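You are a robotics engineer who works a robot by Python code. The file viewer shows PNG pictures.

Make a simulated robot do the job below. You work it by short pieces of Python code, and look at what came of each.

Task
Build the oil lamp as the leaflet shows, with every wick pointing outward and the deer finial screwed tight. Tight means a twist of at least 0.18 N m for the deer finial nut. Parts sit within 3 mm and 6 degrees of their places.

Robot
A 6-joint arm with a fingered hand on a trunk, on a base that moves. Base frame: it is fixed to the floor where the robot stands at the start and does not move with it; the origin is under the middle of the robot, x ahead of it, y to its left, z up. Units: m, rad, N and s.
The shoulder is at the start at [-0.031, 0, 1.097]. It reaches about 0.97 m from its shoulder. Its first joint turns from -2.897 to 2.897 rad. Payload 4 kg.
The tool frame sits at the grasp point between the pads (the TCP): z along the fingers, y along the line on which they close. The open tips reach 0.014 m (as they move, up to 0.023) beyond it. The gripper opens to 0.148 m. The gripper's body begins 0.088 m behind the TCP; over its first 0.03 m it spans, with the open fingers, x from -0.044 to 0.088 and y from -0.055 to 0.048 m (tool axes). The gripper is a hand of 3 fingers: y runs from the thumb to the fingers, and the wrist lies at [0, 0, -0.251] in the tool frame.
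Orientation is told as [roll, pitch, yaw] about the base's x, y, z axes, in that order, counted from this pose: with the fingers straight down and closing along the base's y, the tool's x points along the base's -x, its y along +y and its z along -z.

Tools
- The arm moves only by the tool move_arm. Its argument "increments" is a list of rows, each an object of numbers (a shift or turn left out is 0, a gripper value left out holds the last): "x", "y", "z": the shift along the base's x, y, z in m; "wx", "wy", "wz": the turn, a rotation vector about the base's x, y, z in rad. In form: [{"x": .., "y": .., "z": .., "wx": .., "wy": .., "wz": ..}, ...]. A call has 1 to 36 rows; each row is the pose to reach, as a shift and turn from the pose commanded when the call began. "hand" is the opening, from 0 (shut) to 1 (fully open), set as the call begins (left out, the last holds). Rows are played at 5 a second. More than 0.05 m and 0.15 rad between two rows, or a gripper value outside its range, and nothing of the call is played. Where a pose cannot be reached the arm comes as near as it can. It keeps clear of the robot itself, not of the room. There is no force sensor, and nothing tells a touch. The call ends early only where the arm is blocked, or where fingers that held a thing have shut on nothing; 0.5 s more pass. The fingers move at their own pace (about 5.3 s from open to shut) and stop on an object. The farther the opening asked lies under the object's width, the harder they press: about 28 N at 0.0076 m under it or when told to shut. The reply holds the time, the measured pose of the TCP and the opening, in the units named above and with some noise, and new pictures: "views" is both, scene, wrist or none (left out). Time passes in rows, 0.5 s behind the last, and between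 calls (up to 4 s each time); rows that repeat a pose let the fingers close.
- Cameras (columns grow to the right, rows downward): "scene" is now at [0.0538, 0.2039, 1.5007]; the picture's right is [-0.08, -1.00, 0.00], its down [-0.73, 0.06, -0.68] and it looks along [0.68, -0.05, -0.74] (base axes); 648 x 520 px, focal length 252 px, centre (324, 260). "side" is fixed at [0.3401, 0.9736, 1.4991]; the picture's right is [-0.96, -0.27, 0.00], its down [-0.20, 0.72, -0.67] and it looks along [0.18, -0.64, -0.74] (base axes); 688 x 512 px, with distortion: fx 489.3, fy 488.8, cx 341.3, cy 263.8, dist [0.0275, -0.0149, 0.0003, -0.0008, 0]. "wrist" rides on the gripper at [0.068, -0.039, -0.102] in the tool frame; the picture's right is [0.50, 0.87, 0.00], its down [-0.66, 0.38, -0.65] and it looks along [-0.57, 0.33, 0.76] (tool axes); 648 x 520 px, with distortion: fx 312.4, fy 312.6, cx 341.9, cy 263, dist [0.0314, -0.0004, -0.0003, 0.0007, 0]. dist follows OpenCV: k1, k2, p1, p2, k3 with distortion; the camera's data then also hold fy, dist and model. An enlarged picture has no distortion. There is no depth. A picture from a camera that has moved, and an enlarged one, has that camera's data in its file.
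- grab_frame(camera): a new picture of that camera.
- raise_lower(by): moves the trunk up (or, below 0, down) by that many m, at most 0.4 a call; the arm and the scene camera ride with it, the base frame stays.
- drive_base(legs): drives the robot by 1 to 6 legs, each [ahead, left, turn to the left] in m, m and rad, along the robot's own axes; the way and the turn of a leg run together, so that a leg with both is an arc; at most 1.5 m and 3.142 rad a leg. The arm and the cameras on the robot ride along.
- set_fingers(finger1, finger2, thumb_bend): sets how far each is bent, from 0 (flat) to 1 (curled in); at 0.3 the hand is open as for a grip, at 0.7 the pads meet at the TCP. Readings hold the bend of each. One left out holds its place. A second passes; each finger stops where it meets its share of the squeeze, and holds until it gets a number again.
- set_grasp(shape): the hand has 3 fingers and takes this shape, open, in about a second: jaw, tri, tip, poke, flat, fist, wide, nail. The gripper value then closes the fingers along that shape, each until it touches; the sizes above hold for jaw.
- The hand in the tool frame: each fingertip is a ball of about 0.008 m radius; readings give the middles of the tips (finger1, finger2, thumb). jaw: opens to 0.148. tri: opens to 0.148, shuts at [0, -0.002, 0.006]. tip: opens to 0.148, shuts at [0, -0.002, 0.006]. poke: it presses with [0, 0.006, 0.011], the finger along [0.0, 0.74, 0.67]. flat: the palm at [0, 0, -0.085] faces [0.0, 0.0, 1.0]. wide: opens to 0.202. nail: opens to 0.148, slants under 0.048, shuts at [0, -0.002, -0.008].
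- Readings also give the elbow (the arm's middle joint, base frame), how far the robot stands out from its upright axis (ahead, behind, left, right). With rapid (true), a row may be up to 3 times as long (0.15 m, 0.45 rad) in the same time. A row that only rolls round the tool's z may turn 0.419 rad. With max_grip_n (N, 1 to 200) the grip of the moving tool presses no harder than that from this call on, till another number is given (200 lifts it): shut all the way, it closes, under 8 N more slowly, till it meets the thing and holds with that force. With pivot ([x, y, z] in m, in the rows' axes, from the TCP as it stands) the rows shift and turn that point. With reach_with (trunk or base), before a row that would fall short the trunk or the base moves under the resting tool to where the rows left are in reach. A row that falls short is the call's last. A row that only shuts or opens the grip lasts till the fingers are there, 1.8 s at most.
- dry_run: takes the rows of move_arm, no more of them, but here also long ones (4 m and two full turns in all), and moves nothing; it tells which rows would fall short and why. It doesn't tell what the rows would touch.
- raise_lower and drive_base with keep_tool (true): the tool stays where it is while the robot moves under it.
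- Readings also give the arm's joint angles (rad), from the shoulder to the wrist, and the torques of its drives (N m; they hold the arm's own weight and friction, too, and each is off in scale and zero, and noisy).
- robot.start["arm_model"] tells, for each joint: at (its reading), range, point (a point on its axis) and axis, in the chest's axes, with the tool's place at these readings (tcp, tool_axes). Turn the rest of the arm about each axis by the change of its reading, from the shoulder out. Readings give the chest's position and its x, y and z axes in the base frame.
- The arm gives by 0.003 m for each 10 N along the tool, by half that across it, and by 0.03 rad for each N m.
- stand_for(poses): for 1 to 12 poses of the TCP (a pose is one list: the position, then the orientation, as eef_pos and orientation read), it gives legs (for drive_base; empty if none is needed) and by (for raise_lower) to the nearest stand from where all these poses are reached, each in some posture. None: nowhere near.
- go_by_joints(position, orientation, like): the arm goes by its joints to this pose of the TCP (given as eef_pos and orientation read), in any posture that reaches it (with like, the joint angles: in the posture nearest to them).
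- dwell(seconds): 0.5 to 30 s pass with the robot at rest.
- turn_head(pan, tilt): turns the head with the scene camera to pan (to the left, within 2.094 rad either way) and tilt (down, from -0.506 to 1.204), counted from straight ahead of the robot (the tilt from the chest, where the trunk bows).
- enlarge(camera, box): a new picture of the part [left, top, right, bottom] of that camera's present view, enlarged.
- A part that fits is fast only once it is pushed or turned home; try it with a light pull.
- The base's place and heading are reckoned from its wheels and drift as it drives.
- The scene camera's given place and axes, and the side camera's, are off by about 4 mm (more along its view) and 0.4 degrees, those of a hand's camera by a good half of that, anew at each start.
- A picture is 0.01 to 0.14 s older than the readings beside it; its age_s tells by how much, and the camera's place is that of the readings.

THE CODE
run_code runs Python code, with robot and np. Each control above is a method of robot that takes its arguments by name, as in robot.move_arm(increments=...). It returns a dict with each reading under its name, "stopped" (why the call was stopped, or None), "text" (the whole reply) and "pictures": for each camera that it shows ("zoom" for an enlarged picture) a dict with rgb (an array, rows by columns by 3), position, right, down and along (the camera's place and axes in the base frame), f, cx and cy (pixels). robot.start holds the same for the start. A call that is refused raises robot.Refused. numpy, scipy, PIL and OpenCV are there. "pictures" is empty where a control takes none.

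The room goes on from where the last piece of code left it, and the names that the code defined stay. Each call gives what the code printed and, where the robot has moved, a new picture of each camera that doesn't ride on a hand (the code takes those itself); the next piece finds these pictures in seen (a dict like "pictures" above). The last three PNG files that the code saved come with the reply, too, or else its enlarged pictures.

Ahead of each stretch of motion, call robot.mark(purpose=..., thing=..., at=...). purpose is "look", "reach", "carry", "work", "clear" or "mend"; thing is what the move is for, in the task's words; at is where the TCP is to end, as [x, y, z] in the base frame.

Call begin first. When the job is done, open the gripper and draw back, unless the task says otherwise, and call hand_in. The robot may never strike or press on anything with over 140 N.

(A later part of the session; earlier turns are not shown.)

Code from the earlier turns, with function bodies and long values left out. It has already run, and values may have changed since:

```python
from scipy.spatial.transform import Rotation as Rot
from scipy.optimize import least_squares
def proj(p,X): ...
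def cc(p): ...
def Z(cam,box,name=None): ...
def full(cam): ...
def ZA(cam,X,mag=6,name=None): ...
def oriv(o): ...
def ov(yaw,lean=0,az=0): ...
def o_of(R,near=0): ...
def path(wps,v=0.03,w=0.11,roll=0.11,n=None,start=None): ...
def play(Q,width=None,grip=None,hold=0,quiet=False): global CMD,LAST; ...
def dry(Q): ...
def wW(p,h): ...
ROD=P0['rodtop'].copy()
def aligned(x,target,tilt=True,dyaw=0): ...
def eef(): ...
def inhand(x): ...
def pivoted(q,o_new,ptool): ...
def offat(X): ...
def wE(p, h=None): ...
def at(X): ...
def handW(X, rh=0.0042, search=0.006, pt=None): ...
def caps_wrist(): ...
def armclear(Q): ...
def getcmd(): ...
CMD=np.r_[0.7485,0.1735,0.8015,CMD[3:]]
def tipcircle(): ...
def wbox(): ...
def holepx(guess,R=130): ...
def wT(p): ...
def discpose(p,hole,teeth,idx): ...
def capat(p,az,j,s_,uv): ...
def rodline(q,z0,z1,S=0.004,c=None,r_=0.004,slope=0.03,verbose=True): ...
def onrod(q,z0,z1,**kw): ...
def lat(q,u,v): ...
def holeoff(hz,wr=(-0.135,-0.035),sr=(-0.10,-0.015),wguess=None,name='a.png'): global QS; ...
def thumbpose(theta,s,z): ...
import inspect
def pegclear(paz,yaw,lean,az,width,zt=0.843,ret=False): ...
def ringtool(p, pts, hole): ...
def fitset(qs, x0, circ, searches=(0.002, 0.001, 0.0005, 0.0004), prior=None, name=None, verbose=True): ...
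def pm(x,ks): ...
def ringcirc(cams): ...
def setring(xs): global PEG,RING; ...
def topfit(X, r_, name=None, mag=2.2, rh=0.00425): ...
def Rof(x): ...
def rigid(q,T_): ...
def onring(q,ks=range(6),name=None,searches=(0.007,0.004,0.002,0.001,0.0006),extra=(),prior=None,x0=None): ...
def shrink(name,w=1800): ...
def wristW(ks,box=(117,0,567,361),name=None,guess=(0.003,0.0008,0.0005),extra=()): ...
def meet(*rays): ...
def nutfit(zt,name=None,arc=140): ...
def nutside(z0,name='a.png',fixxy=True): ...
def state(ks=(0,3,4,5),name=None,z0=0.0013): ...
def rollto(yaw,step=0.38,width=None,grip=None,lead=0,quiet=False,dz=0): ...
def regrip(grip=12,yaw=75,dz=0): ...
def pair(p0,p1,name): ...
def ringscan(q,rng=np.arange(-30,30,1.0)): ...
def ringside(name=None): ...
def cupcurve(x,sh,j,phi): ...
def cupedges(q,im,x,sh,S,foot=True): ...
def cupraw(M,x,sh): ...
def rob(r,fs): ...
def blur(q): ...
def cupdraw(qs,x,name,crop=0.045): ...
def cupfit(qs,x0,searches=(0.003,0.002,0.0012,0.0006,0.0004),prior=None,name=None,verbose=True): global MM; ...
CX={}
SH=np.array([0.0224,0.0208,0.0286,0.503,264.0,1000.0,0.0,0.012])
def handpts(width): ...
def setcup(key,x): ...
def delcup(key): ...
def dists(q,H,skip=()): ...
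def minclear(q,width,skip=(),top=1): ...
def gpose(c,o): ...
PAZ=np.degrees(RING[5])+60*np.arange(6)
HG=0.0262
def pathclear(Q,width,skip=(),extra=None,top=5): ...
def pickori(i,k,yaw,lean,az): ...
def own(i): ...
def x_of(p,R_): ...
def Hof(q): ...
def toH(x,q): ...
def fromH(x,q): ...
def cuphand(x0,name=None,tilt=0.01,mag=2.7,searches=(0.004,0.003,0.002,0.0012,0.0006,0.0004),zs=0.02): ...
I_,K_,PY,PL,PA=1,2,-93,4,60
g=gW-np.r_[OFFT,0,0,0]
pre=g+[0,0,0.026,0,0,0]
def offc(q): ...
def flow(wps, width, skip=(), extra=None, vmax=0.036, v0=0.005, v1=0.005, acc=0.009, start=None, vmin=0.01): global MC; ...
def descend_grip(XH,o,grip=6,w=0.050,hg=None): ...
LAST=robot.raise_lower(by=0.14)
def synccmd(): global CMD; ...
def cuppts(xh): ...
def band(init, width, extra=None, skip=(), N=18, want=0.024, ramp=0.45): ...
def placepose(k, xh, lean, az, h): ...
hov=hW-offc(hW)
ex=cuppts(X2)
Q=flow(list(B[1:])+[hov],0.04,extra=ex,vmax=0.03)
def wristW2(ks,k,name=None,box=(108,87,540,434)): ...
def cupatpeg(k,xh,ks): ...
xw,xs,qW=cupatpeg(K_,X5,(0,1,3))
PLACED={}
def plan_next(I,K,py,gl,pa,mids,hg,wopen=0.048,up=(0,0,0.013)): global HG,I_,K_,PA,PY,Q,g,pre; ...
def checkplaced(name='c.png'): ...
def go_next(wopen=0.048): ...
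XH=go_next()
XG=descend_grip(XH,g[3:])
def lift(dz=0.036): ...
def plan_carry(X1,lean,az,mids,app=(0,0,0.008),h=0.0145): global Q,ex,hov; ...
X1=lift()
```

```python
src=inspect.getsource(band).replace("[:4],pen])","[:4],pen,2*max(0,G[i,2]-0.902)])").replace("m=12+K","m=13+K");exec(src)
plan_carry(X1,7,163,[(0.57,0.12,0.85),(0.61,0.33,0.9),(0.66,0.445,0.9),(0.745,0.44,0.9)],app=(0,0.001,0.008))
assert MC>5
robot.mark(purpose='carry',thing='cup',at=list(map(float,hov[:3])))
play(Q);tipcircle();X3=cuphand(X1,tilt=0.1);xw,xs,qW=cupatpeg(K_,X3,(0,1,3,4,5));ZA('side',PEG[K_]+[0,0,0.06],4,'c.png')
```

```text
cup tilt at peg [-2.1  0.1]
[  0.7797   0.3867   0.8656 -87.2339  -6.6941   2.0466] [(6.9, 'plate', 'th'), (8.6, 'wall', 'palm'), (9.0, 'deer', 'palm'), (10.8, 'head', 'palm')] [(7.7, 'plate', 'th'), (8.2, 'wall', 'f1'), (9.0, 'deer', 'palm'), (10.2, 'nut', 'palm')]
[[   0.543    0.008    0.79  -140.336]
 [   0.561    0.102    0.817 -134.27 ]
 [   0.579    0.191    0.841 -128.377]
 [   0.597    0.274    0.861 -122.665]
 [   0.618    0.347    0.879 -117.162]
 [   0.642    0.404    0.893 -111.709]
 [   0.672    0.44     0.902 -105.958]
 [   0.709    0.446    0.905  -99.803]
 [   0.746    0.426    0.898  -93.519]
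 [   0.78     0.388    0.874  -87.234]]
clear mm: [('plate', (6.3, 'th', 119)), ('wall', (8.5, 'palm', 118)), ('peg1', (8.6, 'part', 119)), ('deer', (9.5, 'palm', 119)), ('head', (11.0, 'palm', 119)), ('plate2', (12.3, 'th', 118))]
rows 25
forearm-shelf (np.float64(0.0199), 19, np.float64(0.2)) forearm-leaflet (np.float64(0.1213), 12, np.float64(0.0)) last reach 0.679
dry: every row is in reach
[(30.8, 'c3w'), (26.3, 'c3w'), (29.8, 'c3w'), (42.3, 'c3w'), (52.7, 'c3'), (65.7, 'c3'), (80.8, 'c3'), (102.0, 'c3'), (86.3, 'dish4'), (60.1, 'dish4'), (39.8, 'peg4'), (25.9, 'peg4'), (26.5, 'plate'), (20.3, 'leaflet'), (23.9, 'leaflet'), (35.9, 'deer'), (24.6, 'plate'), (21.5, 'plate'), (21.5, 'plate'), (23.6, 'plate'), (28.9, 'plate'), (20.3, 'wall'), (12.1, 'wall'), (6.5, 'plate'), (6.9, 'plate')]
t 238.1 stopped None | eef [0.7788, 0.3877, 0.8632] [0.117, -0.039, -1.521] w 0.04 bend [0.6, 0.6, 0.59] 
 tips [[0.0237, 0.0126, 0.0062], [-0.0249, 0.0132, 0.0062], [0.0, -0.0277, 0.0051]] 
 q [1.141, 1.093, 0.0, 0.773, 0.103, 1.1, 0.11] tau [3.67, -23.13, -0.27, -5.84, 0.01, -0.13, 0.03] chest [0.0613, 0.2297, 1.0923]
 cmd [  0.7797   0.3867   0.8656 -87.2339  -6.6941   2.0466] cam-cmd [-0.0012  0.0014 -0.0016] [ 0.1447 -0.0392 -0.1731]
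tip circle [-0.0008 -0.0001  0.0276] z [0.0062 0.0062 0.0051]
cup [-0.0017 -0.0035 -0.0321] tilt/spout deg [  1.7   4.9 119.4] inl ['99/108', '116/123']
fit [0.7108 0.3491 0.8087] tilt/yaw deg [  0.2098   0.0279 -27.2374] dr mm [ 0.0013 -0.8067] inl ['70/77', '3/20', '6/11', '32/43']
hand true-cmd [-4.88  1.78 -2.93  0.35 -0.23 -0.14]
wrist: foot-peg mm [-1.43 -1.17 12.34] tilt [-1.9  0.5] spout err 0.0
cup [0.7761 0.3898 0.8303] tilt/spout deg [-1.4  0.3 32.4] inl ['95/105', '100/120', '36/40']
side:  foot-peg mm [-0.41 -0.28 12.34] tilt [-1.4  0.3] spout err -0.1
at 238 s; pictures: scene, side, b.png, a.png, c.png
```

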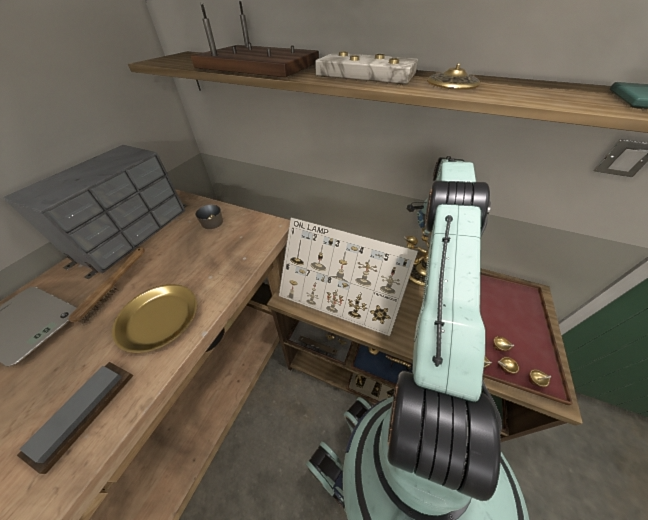

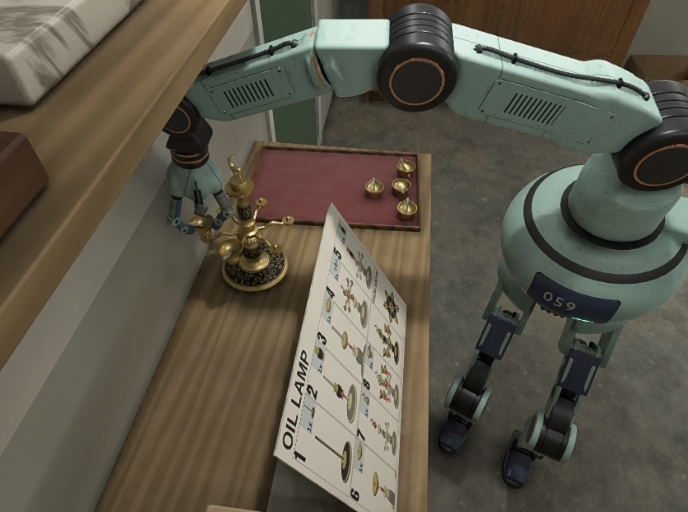

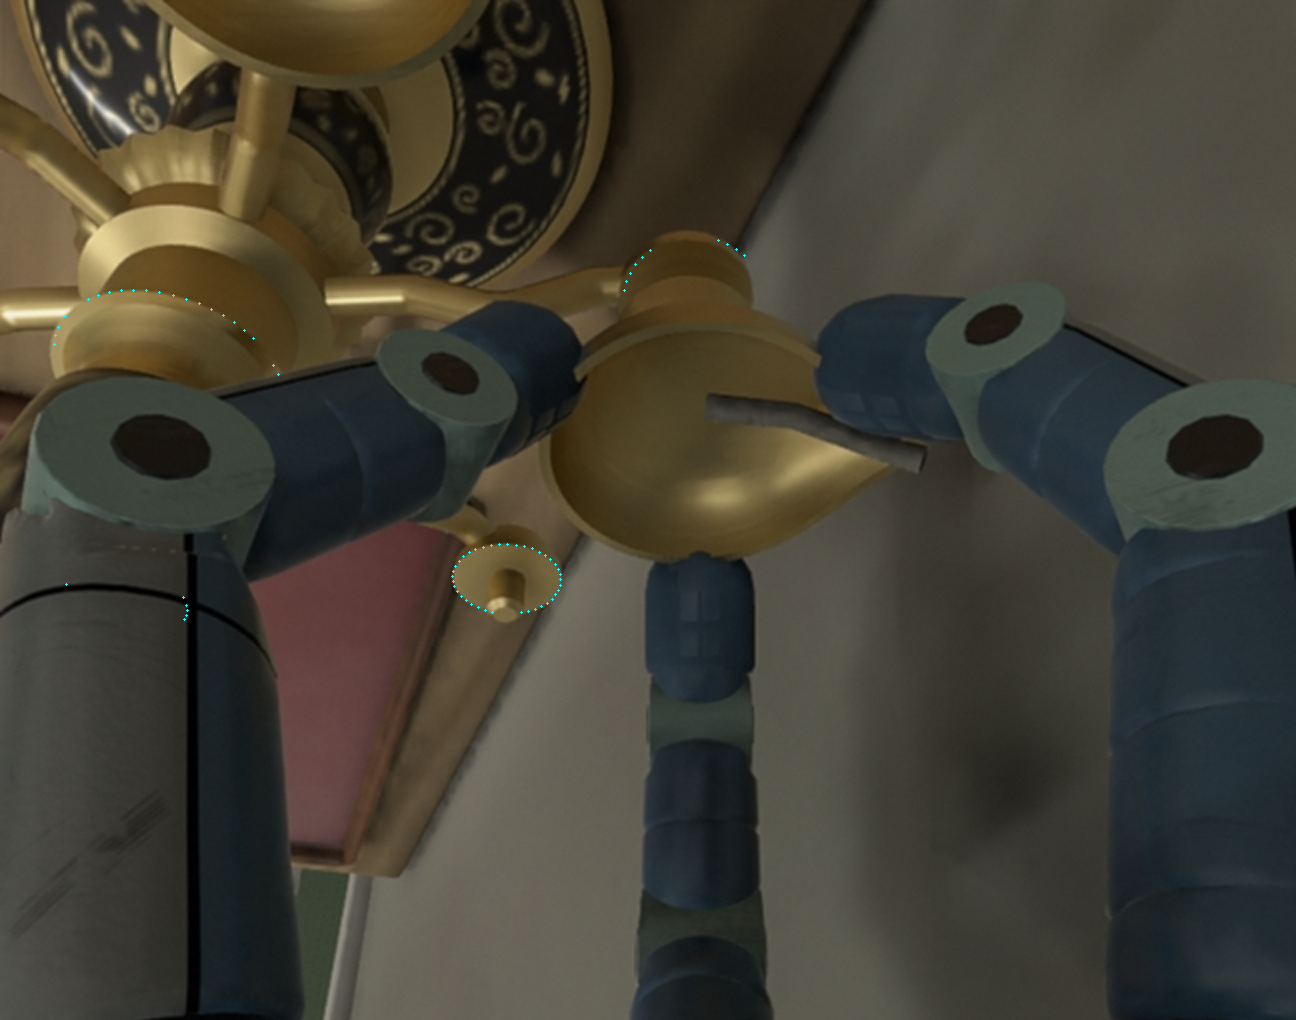

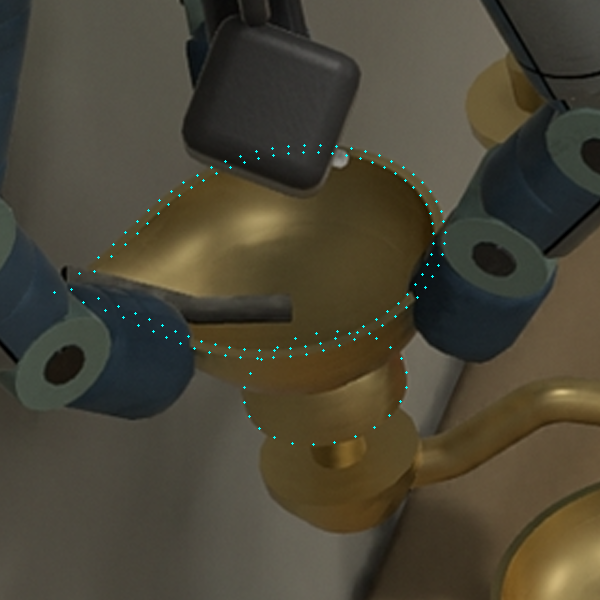

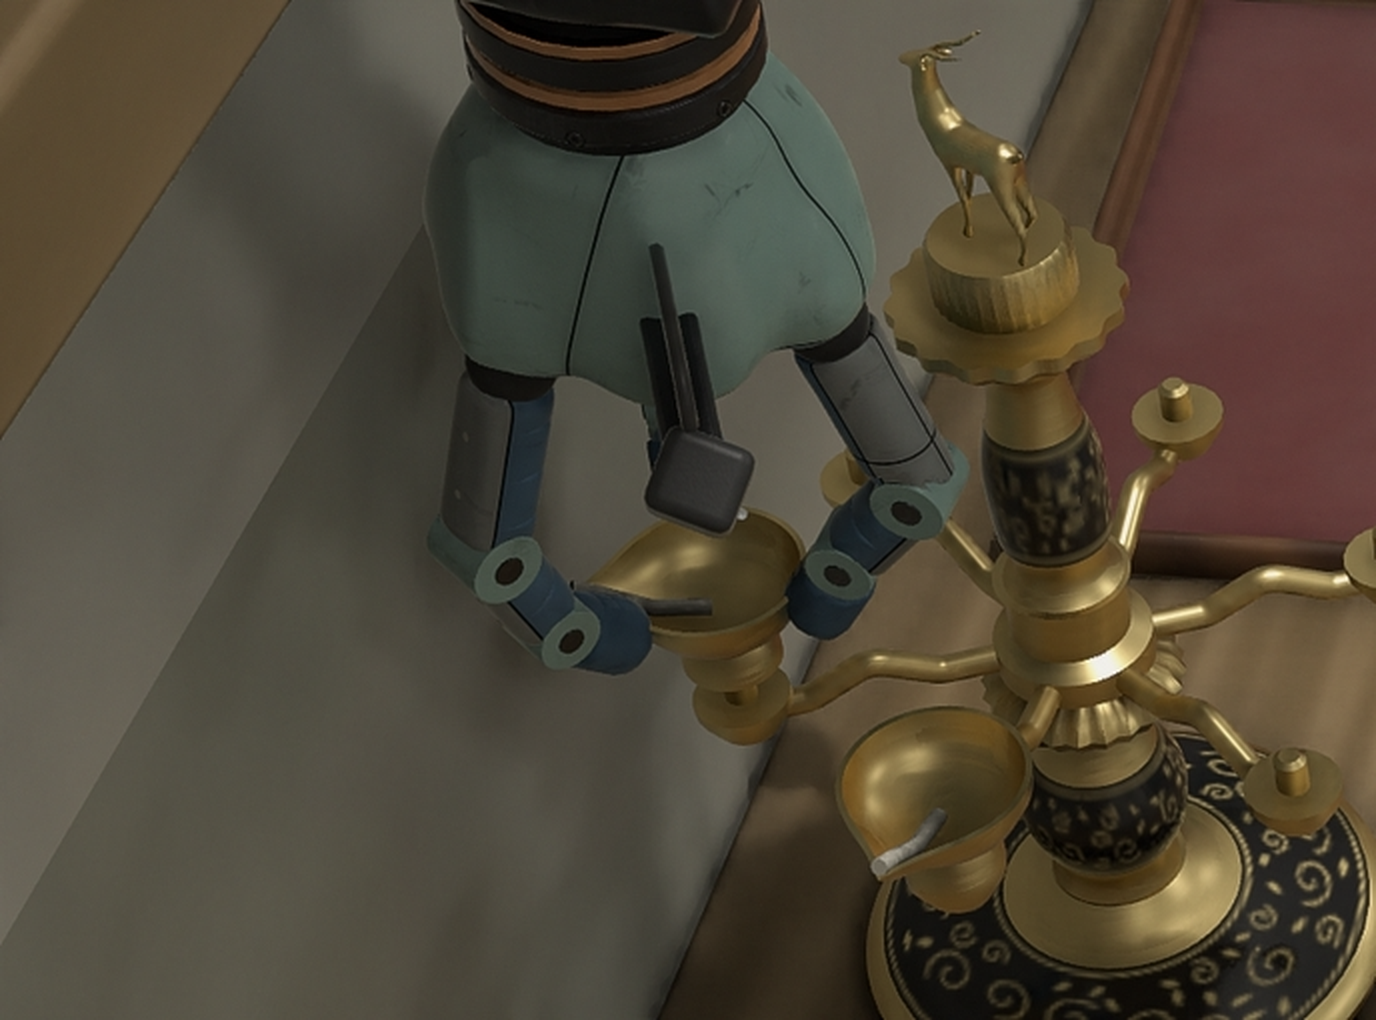

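```python
def wzoom(X,size):
    p=full('wrist');q=wE(p,offc(CMD)[:3]-offat(eef()[0]));u,v=proj(q,X)[0];dep=(X-q['position'])@q['along']
    if dep<0.03 or not(-20<u<668 and -20<v<540): return None
    w=float(np.clip(size/dep*q['f'],108,640));h=w*520/648;l=min(max(u-w/2,0),648-w);t=min(max(v-h/2,0),520-h)
    return wE(Z('wrist',[round(l),round(t),round(l+w),round(t+h)]))
def wristW3(ks,k,name=None,hubc=True):
    qs=[];circ=[]
    for j in ks:
        c=ringcirc({})[j][0]
        if j in PLACED:
            c=Rof(RING).T@(PLACED[j][:3]-RING[:3]);c[2]=0.0104+0.0286;cs=[(c,0.0224,2,178),(c,0.0208,3,178)];sz=0.075
        else: cs=[(c,0.0119,0,80 if j==k else 175)];sz=0.05
        q=wzoom(RING[:3]+Rof(RING)@c,sz)
        if q is not None: qs.append(q);circ+=[c_+((len(qs)-1,),) for c_ in cs]
    q=wzoom(RING[:3]+[0,0,0.015],0.07)
    if q is not None and hubc: qs.append(q);circ+=[(np.array([0,0,h_]),r_,4+i,80,(len(qs)-1,)) for i,(r_,h_) in enumerate(HUBC)]
    pE=eef()[0];guess=offat(pE)-offc(CMD)[:3]-[0,0.0,0.0012]
    x1=fitset(qs,RING+np.r_[guess,0,0,0],circ,searches=(0.002,0.0015,0.001,0.0006,0.0004),prior=np.r_[[.002]*3,[.0007]*3],name=name)
    if name: shrink(name,2000)
    R_=Rof(RING)@Rof(x1).T;TW=(R_,RING[:3]-R_@x1[:3]);tcpW=TW[0]@(pE+offat(pE))+TW[1];Rt=TW[0]@Rot.from_euler('z',0.0063).as_matrix()@eef()[1]
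    qW=np.r_[tcpW,o_of(Rt,CMD[3])];print('hand true-cmd',((qW-CMD)*[1e3,1e3,1e3,1,1,1]).round(2),'true-eef z %.1f'%((tcpW[2]-pE[2])*1e3));return qW
q=cc(ZA('side',ROD+[0,0,-0.11],6));HUBC=[]
for r_,h_ in ((0.0197,0.009),(0.015,0.012)):
    for it in range(2):
        x=fitset([q],np.r_[RING[:3]+[0,0,h_],0,0,0],[(np.zeros(3),r_,0,95,(0,))],searches=(0.0015,0.001,0.0005),prior=[1e-6,1e-6,.01,1e-4,1e-4,1e-4],name='a.png');h_=x[2]-RING[2]
    HUBC.append((r_,h_))
print(HUBC)
qW=wristW3((0,1,2),1,'b.png');xw=fromH(X3,qW);print((xw[:3]-PEG[1])*1e3)
```

```text
fit [0.7078 0.3462 0.8162] tilt/yaw deg [-0. -0.  0.] dr mm [0.1905] inl ['57/63']
fit [0.7078 0.3462 0.8162] tilt/yaw deg [-0. -0.  0.] dr mm [0.1789] inl ['57/63']
fit [0.7078 0.3462 0.8192] tilt/yaw deg [0.0002 0.0001 0.    ] dr mm [-0.11] inl ['51/52']
fit [0.7078 0.3462 0.8192] tilt/yaw deg [ 0.0002  0.0001 -0.    ] dr mm [-0.1003] inl ['51/52']
[(0.0197, np.float64(0.00838480583306167)), (0.015, np.float64(0.011452547477437847))]
fit [0.7113 0.347  0.8067] tilt/yaw deg [  0.047    0.0903 -27.1748] dr mm [ 0.2466 -0.0291  0.0053  0.0939 -0.1342] inl ['40/63', '20/33', '86/92', '84/88', '54/59', '48/48']
hand true-cmd [-5.14  3.78 -1.05  0.29 -0.07 -0.19] true-eef z 1.3
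[-1.7673  0.8658 14.2216]
at 238 s; pictures: a.png, b.png
```

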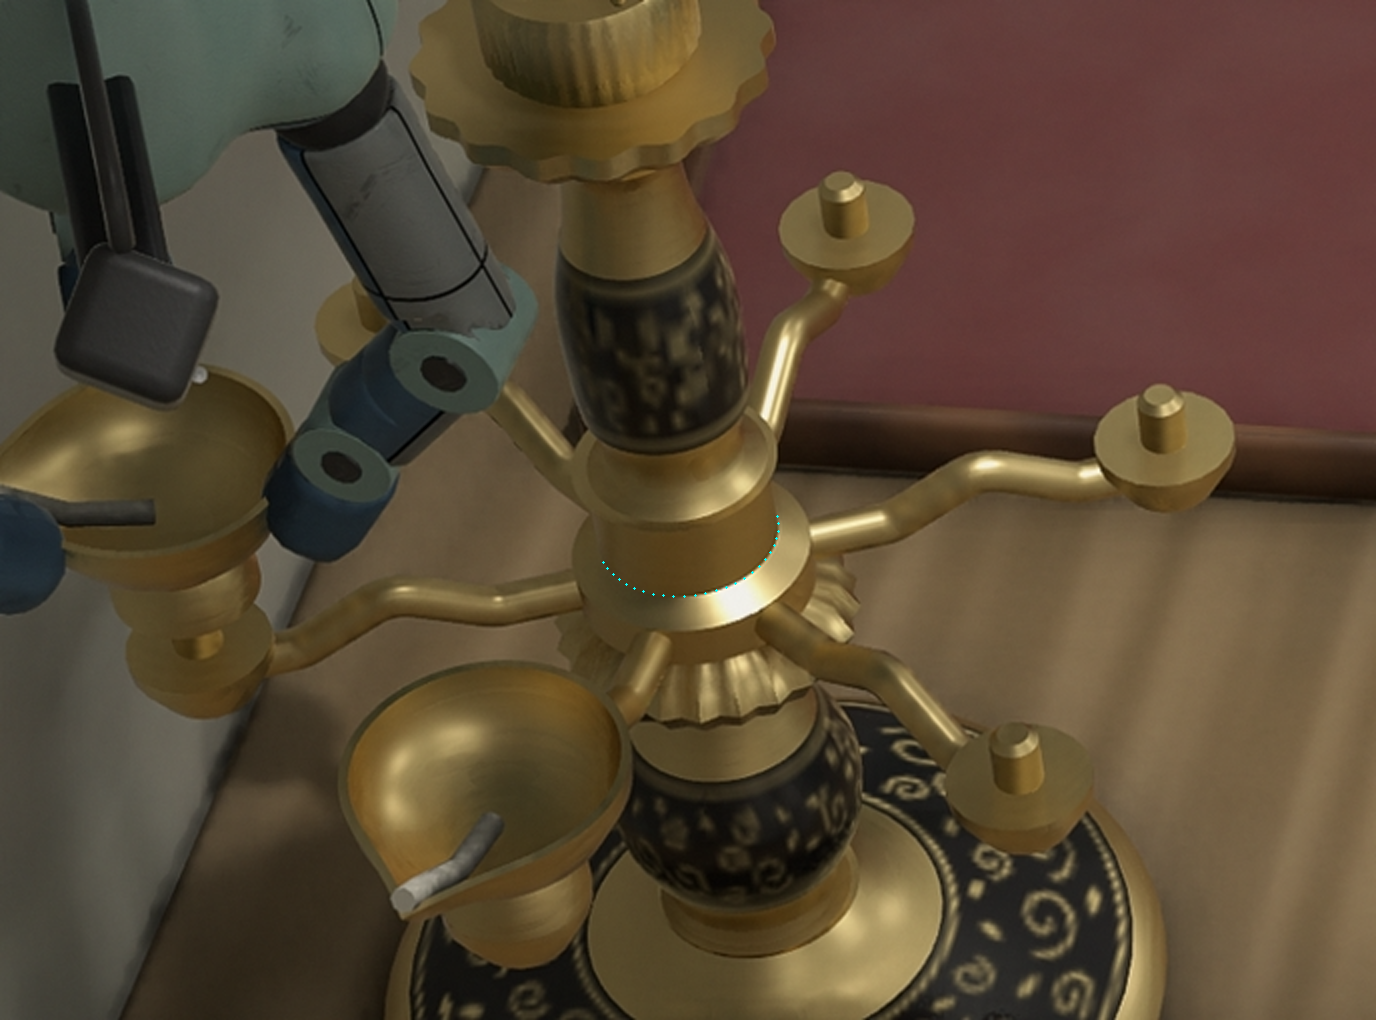

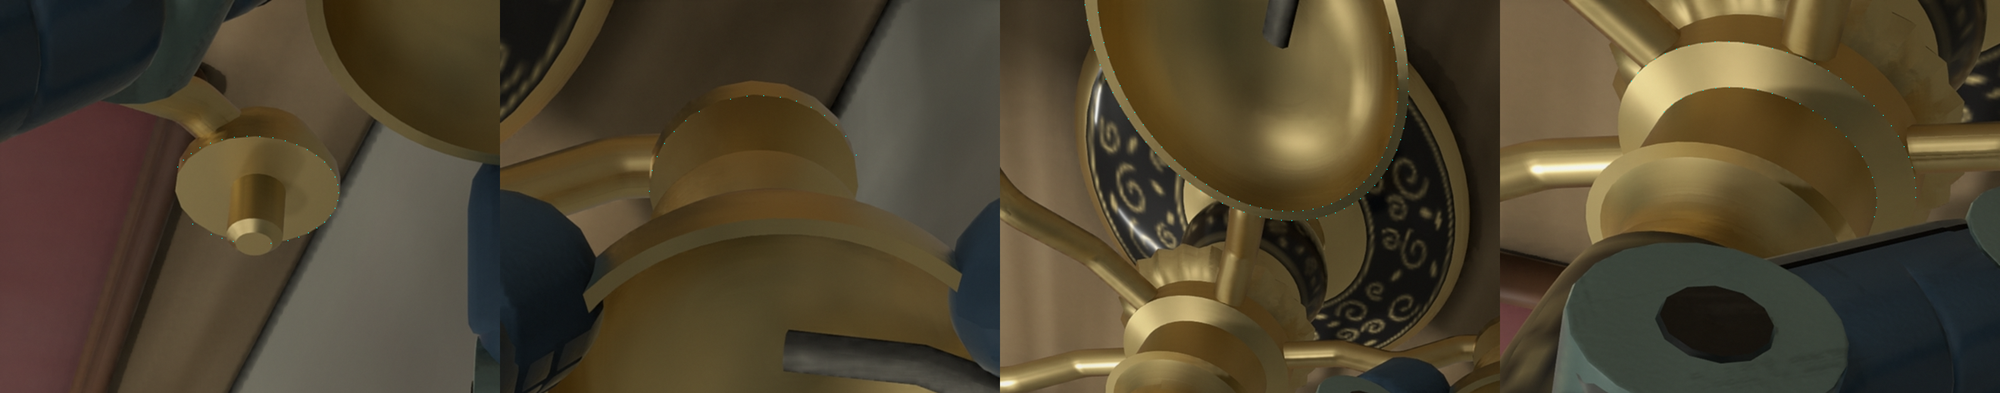

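```python
def cupatpeg(k,xh,ks):
    qW=wristW3(ks,k,'b.png');xw=fromH(xh,qW);print('wrist: foot-peg mm',((xw[:3]-PEG[k])*1e3).round(2),'tilt',np.degrees(xw[3:5]).round(1),'spout err %.1f'%((np.degrees(xw[5])-PAZ[k]+180)%360-180))
    q=cc(ZA('side',PEG[k]+[0,0,0.03],6));xs=cupfit([q],xw,searches=(0.002,0.0012,0.0006,0.0004),prior=[.01,.01,1e-5,.02,.02,.1],name='a.png')
    print('side:  foot-peg mm',((xs[:3]-PEG[k])*1e3).round(2),'tilt',np.degrees(xs[3:5]).round(1),'spout err %.1f'%((np.degrees(xs[5])-PAZ[k]+180)%360-180));return xw,xs,qW
def sperr(x): return (np.degrees(x[5])-PAZ[K_]+180)%360-180
def insert(d,e,X3,ks):
    q1=CMD+[-0.85*d[0],-0.85*d[1],0.011-d[2],-e,0,0];q2=q1+[0,0,-0.0048,0,0,0]
    play(np.vstack([path([q1],n=2),path([q2],n=2,start=q1)]),quiet=True);print('tau',LAST['joint torques']);X4=cuphand(X3,tilt=0.1);xw,xs,qW=cupatpeg(K_,X4,ks)
    d=(xw[:3]+xs[:3])/2-PEG[K_];assert d[2]<0.0078 and np.hypot(*d[:2])<0.0016 and np.degrees(np.linalg.norm(X4[3:5]-X3[3:5]))<2.5
    play(path([CMD+[-0.7*d[0],-0.7*d[1],-0.0005-d[2],-(sperr(xw)+sperr(xs))/2,0,0]],n=3),quiet=True);print('tau',LAST['joint torques']);X5=cuphand(X4,tilt=0.1);return cupatpeg(K_,X5,ks)
xw,xs,qW=insert(np.array([-0.00145,0.0009,0.0139]),0.0,X3,(0,2))
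```

```text
tau [3.68, -22.34, -0.39, -5.44, -0.07, -0.24, 0.07]
cup [-0.0019 -0.0037 -0.032 ] tilt/spout deg [  2.    5.2 119.6] inl ['104/110', '117/124']
fit [0.7122 0.3475 0.8075] tilt/yaw deg [  0.1096  -0.0165 -27.3558] dr mm [ 0.011  -0.0808 -0.0458  0.0629 -0.1701] inl ['65/73', '83/89', '84/87', '52/56', '48/48']
hand true-cmd [-4.38  3.1  -0.43  0.36 -0.24 -0.1 ] true-eef z 0.5
wrist: foot-peg mm [ 0.08 -0.48  7.21] tilt [-1.6  0.2] spout err 0.2
cup [0.7769 0.3902 0.8252] tilt/spout deg [-1.  -0.1 32. ] inl ['94/107', '98/113', '48/49']
side:  foot-peg mm [0.41 0.1  7.21] tilt [-1.  -0.1] spout err -0.5
tau [3.46, -22.81, -0.3, -5.41, -0.03, -0.02, 0.03]
cup [-0.0019 -0.0039 -0.0317] tilt/spout deg [  1.9   5.4 119.7] inl ['100/108', '121/125']
fit [0.712  0.3476 0.8073] tilt/yaw deg [  0.1691   0.0289 -27.548 ] dr mm [-0.0047 -0.0696 -0.0314  0.1068 -0.1313] inl ['77/78', '83/89', '85/88', '47/57', '43/43']
hand true-cmd [-4.66  2.91 -0.15  0.41 -0.2  -0.16] true-eef z 0.8
wrist: foot-peg mm [-0.57 -0.53  0.09] tilt [-1.4  0.3] spout err 0.5
cup [0.7764 0.3898 0.8181] tilt/spout deg [-0.9  0.1 32.5] inl ['93/105', '102/113', '40/48']
side:  foot-peg mm [-0.06 -0.23  0.09] tilt [-0.9  0.1] spout err -0.1
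at 240 s; pictures: scene, side, b.png, a.png
```

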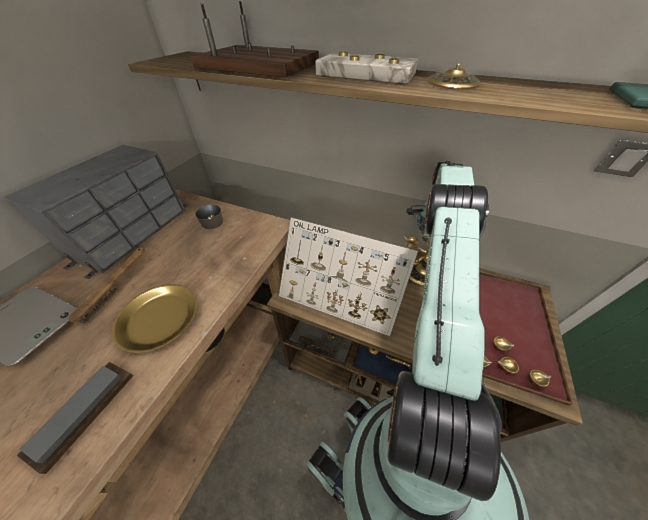

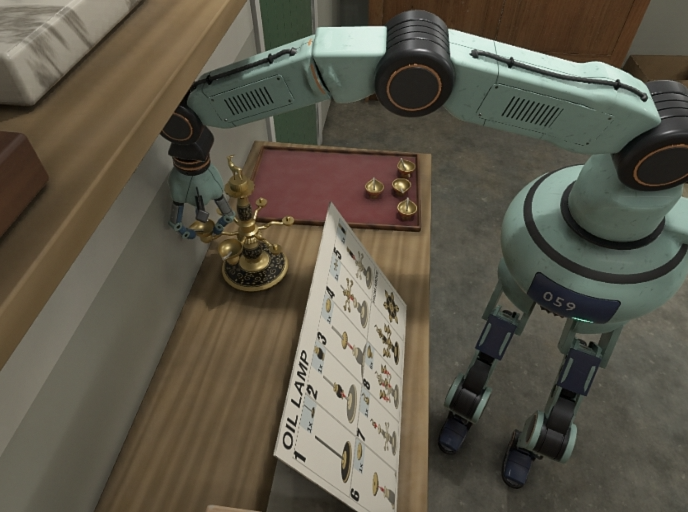

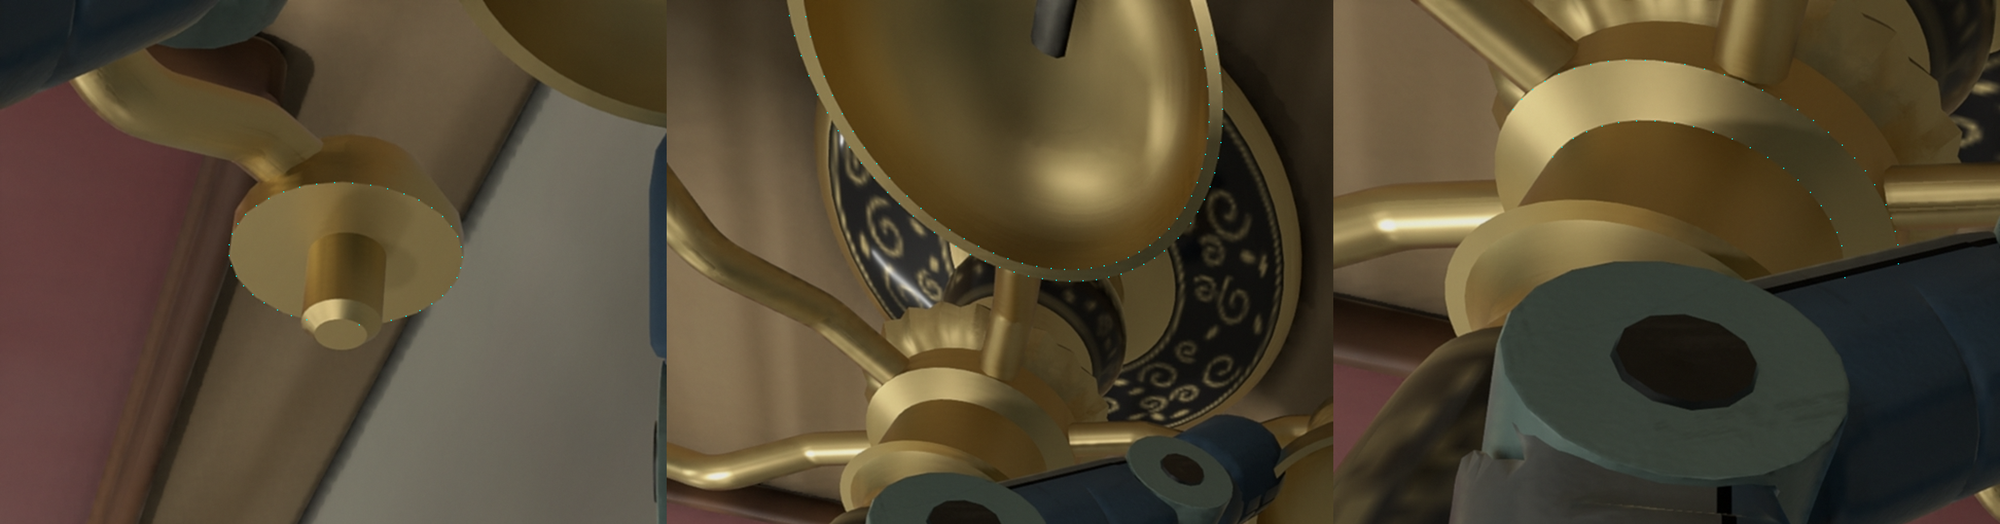

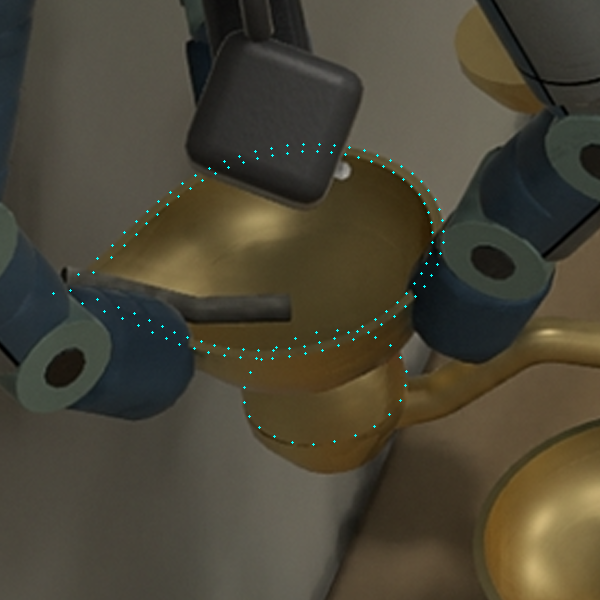

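```python
PLACED[K_]=np.r_[xs[:3],0,0,xs[5]];setcup('k%d'%K_,xs)
OFFA=np.array([0.0008,0.0042,0.001])
def offc(q):
    u=np.clip((q[1]+0.03)/0.36,0,1);B=np.array([-0.0035-0.012*(np.clip(q[0],0.6,0.8)-0.71),0.003,-0.0008]);return np.r_[OFFA*(1-u)+B*u,0,0,0]
AM=robot.start['arm_model']
def fkc(qj):
    R_=np.eye(3);t_=np.zeros(3)
    for a0,a,p_,ax in zip(AM['at'],qj,AM['point'],AM['axis']):
        Rj=Rot.from_rotvec(np.array(ax)*(a-a0)).as_matrix();t_=t_+R_@(np.array(p_)-Rj@p_);R_=R_@Rj
    C=np.array(LAST['chest axes']).T;return np.array(LAST['chest position'])+C@(R_@AM['tcp']+t_),C@R_@np.array(AM['tool_axes']).T
def ikc(q,q0):
    def rs(v):
        p_,R_=fkc(np.insert(v,2,0));return np.r_[p_-q[:3],0.2*(R_-oriv(q[3:])).ravel()]
    return np.insert(least_squares(rs,np.delete(q0,2)).x,2,0)
def jpath(Q):
    qj=np.array(LAST['joint angles']);J=[]
    for q in Q: qj=ikc(q,qj);J.append(qj)
    return np.array(J)
for i,yaw in ((4,1.6),(3,-18),(5,-129),(6,44),(6,-27)):
    q=np.r_[CX[i][:2],0.74,yaw,0,0];print(i,yaw,jpath(np.linspace(CMD,q,12))[-1].round(2),minclear(gpose(CX[i][:3],ov(yaw)),0.05,skip=own(i),top=2))
plan_next(4,0,28,3,260,[(0.745,0.43,0.895),(0.67,0.44,0.9),(0.615,0.34,0.89),(0.55,0.16,0.85)],0.0255,wopen=0.047,up=(-0.0007,0.0005,0.014))
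```

```text
4 1.6 [ 1.97  0.96  0.    1.82  0.36  0.44 -2.56] [(16.9, 'floor', 'f1'), (32.5, 'c5', 'f2')]
3 -18 [ 1.73  0.92  0.    1.83  0.38  0.44 -2.01] [(16.8, 'floor', 'f1'), (19.4, 'c5', 'th')]
5 -129 [ 1.84  0.89  0.    1.98  0.47  0.35 -0.28] [(-3.0, 'c3', 'f1'), (1.4, 'c4', 'f2')]
6 44 [ 1.69  0.81  0.    2.19  0.79  0.23 -3.48] [(10.9, 'c5w', 'th'), (16.7, 'floor', 'f1')]
6 -27 [ 1.69  0.81  0.    2.19  0.79  0.23 -2.24] [(16.7, 'floor', 'f1'), (27.6, 'c5w', 'th')]
grasp [ 0.4532 -0.0519  0.7389  1.5664 -1.7817 -2.4136] [(16.0, 'floor', 'th')]
[[  0.78    0.387   0.864 -87.098]
 [  0.73    0.427   0.894 -77.062]
 [  0.677   0.435   0.902 -66.936]
 [  0.631   0.412   0.904 -57.065]
 [  0.598   0.357   0.902 -47.602]
 [  0.569   0.281   0.888 -37.824]
 [  0.538   0.194   0.864 -27.25 ]
 [  0.505   0.099   0.832 -16.068]
 [  0.471  -0.      0.795  -4.412]]
clear mm: [('k1w', (-0.7, 'f1', 0)), ('k1', (-0.4, 'th', 0)), ('plate', (6.3, 'th', 2)), ('wall', (8.0, 'f1', 0)), ('deer', (8.8, 'palm', 0)), ('nut', (10.0, 'palm', 0))]
rows 26
forearm-shelf (np.float64(0.0219), 5, np.float64(0.2)) forearm-leaflet (np.float64(0.1407), 11, np.float64(0.0)) last reach 0.46
dry: every row is in reach
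[(-0.5, 'k1w'), (3.6, 'k1w'), (10.1, 'deer'), (13.0, 'deer'), (22.4, 'deer'), (28.7, 'plate'), (24.6, 'plate'), (22.9, 'plate'), (20.7, 'plate'), (21.1, 'plate'), (21.1, 'leaflet'), (22.2, 'leaflet'), (19.4, 'leaflet'), (39.9, 'leaflet'), (71.9, 'leaflet'), (97.8, 'dish4'), (120.8, 'dish4'), (103.8, 'c3'), (84.9, 'c3'), (72.7, 'c3'), (61.1, 'c5w'), (46.8, 'c5w'), (39.2, 'c4'), (29.1, 'c4w'), (19.4, 'c4w'), (11.0, 'c4w')]
at 240 s; pictures: scene, side
```

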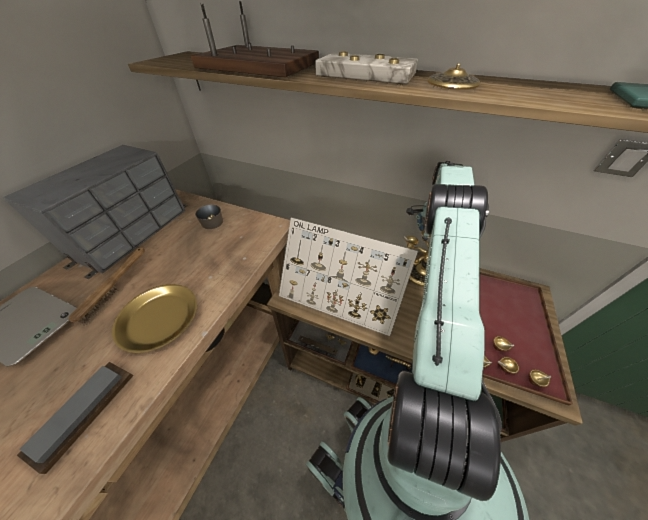

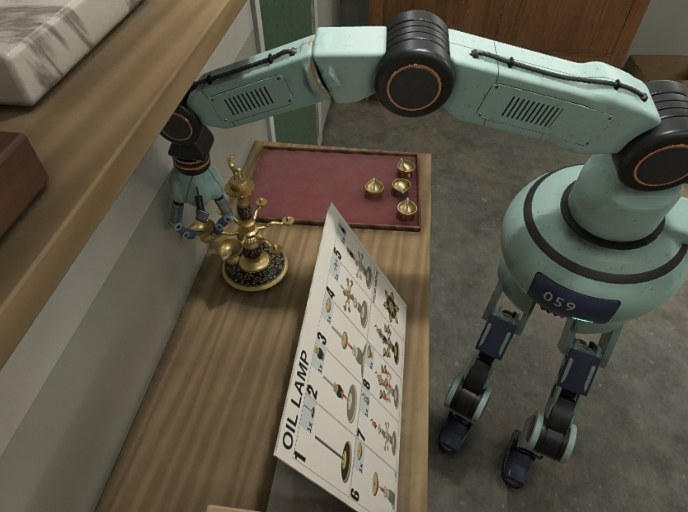

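```python
XH=go_next(0.047);XG=descend_grip(XH,g[3:]);X1=lift()
plan_carry(X1,4,260,[(0.58,0.07,0.84),(0.72,0.2,0.89),(0.775,0.27,0.89)],app=(0,-0.001,0.008))
```

```text
t 246.8 stopped None | eef [0.4551, -0.0535, 0.7641] [0.039, -0.033, 0.024] w 0.0477 bend [0.57, 0.57, 0.57] 
 tips [[0.0265, 0.0152, 0.0063], [-0.0267, 0.0161, 0.006], [0.0, -0.0308, 0.0064]] 
 q [2.007, 0.918, 0.0, 1.822, 0.415, 0.51, -2.646] tau [2.48, -17.86, -0.44, -3.55, -0.1, -0.1, 0.08] chest [0.0613, 0.2298, 1.0923]
 cmd [ 0.4532 -0.0519  0.7639  1.5664 -1.7817 -2.4136] cam-cmd [ 0.0009 -0.0009  0.0009] [-0.1632  0.1287  0.0438]
peg 2 off mm [-0.2 -0.3 -0. ] tilt [-0.1  0.1] spout err -0.6 ['124/140', '136/140', '5/49']
peg 1 off mm [ 0.1 -0.3  0. ] tilt [-0.4  0.1] spout err 1.1 ['96/139', '127/140', '16/43']
cup [-0.0027 -0.0005 -0.0569] tilt/spout deg [  1.6   2.  -55.7] inl ['130/133', '135/136']
vs expected mm [-1.1228  1.5649 -0.4892]
cup [-0.0008 -0.0018 -0.031 ] tilt/spout deg [  1.6   2.  -55.6] inl ['138/140', '140/140']
grip centre error mm [-0.0642 -0.9092  0.4441] tau [2.83, -18.09, -0.34, -3.08, 0.04, -0.09, 0.0]
t 249.2 stopped None | eef [0.454, -0.0505, 0.7392] [0.039, -0.033, 0.022] w 0.0381 bend [0.6, 0.6, 0.59] 
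 tips [[0.0223, 0.0124, 0.0059], [-0.0227, 0.0134, 0.0058], [0.0, -0.0262, 0.0063]] 
 q [1.997, 0.972, 0.0, 1.815, 0.456, 0.464, -2.681] tau [3.03, -17.46, -0.34, -3.43, 0.02, -0.05, 0.04] chest [0.0613, 0.2297, 1.0923]
 cmd [ 0.452  -0.0504  0.7386  1.5664 -1.7817 -2.4136] cam-cmd [ 0.0003  0.0003 -0.0022] [-0.2024  0.0973  0.0803]
tip circle [-0.0005 -0.0002  0.026 ] z [0.0059 0.0058 0.0063]
cup [-0.0017 -0.0017 -0.0307] tilt/spout deg [  1.5   1.3 -55.1] inl ['105/109', '115/121']
t 250.5 stopped None | eef [0.4524, -0.0496, 0.7747] [0.039, -0.035, 0.022] w 0.0378 bend [0.6, 0.6, 0.59] 
 tips [[0.0226, 0.013, 0.0058], [-0.0227, 0.0134, 0.0058], [0.0, -0.0262, 0.0063]] 
 q [2.009, 0.892, 0.0, 1.838, 0.408, 0.518, -2.639] tau [3.09, -17.76, -0.25, -3.45, -0.07, -0.01, 0.07] chest [0.0613, 0.2297, 1.0923]
 cmd [ 0.452  -0.0504  0.7746  1.5664 -1.7817 -2.4136] cam-cmd [ 0.0007  0.0004 -0.001 ] [-0.1454  0.0021  0.1017]
tip circle [-0.0002  0.      0.0262] z [0.0058 0.0058 0.0063]
cup [-0.0018 -0.0016 -0.0308] tilt/spout deg [  1.5   0.8 -55.2] inl ['105/109', '115/120']
cup tilt at peg [ 0.3 -2.5]
[ 0.7847  0.3057  0.8642 27.671  -0.6946 -3.9392] [(7.0, 'plate', 'f1'), (8.7, 'wall', 'f2'), (11.9, 'head', 'palm'), (12.0, 'plate2', 'f1')] [(7.5, 'wall', 'f2'), (9.4, 'plate', 'f1'), (12.2, 'head', 'palm'), (14.4, 'plate2', 'f1')]
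[[ 0.471 -0.034  0.782  2.98 ]
 [ 0.509 -0.001  0.796  5.756]
 [ 0.546  0.031  0.81   8.485]
 [ 0.583  0.063  0.824 11.185]
 [ 0.619  0.096  0.836 13.873]
 [ 0.654  0.131  0.848 16.563]
 [ 0.688  0.168  0.858 19.268]
 [ 0.722  0.208  0.866 22.007]
 [ 0.754  0.253  0.871 24.799]
 [ 0.785  0.305  0.872 27.671]]
clear mm: [('plate', (6.3, 'f1', 118)), ('peg0', (8.3, 'part', 119)), ('wall', (8.7, 'f2', 119)), ('plate2', (11.5, 'f1', 119)), ('head', (11.9, 'palm', 119)), ('dish0', (16.9, 'part', 119))]
rows 20
forearm-shelf (np.float64(0.0301), 14, np.float64(0.22)) forearm-leaflet (np.float64(0.1853), 19, np.float64(0.2)) last reach 0.693
dry: every row is in reach
[(40.7, 'c5'), (37.1, 'c5'), (37.8, 'c5'), (41.8, 'c3w'), (49.3, 'c3w'), (57.9, 'c3w'), (70.1, 'c3'), (86.5, 'c3'), (108.1, 'c3'), (106.1, 'dish5'), (83.4, 'dish5'), (65.2, 'dish5'), (51.2, 'dish5'), (41.7, 'peg5'), (33.9, 'peg5'), (30.3, 'peg5'), (19.9, 'head'), (13.1, 'plate'), (6.5, 'plate'), (7.0, 'plate')]
at 251 s; pictures: scene, side, c.png, a.png
```

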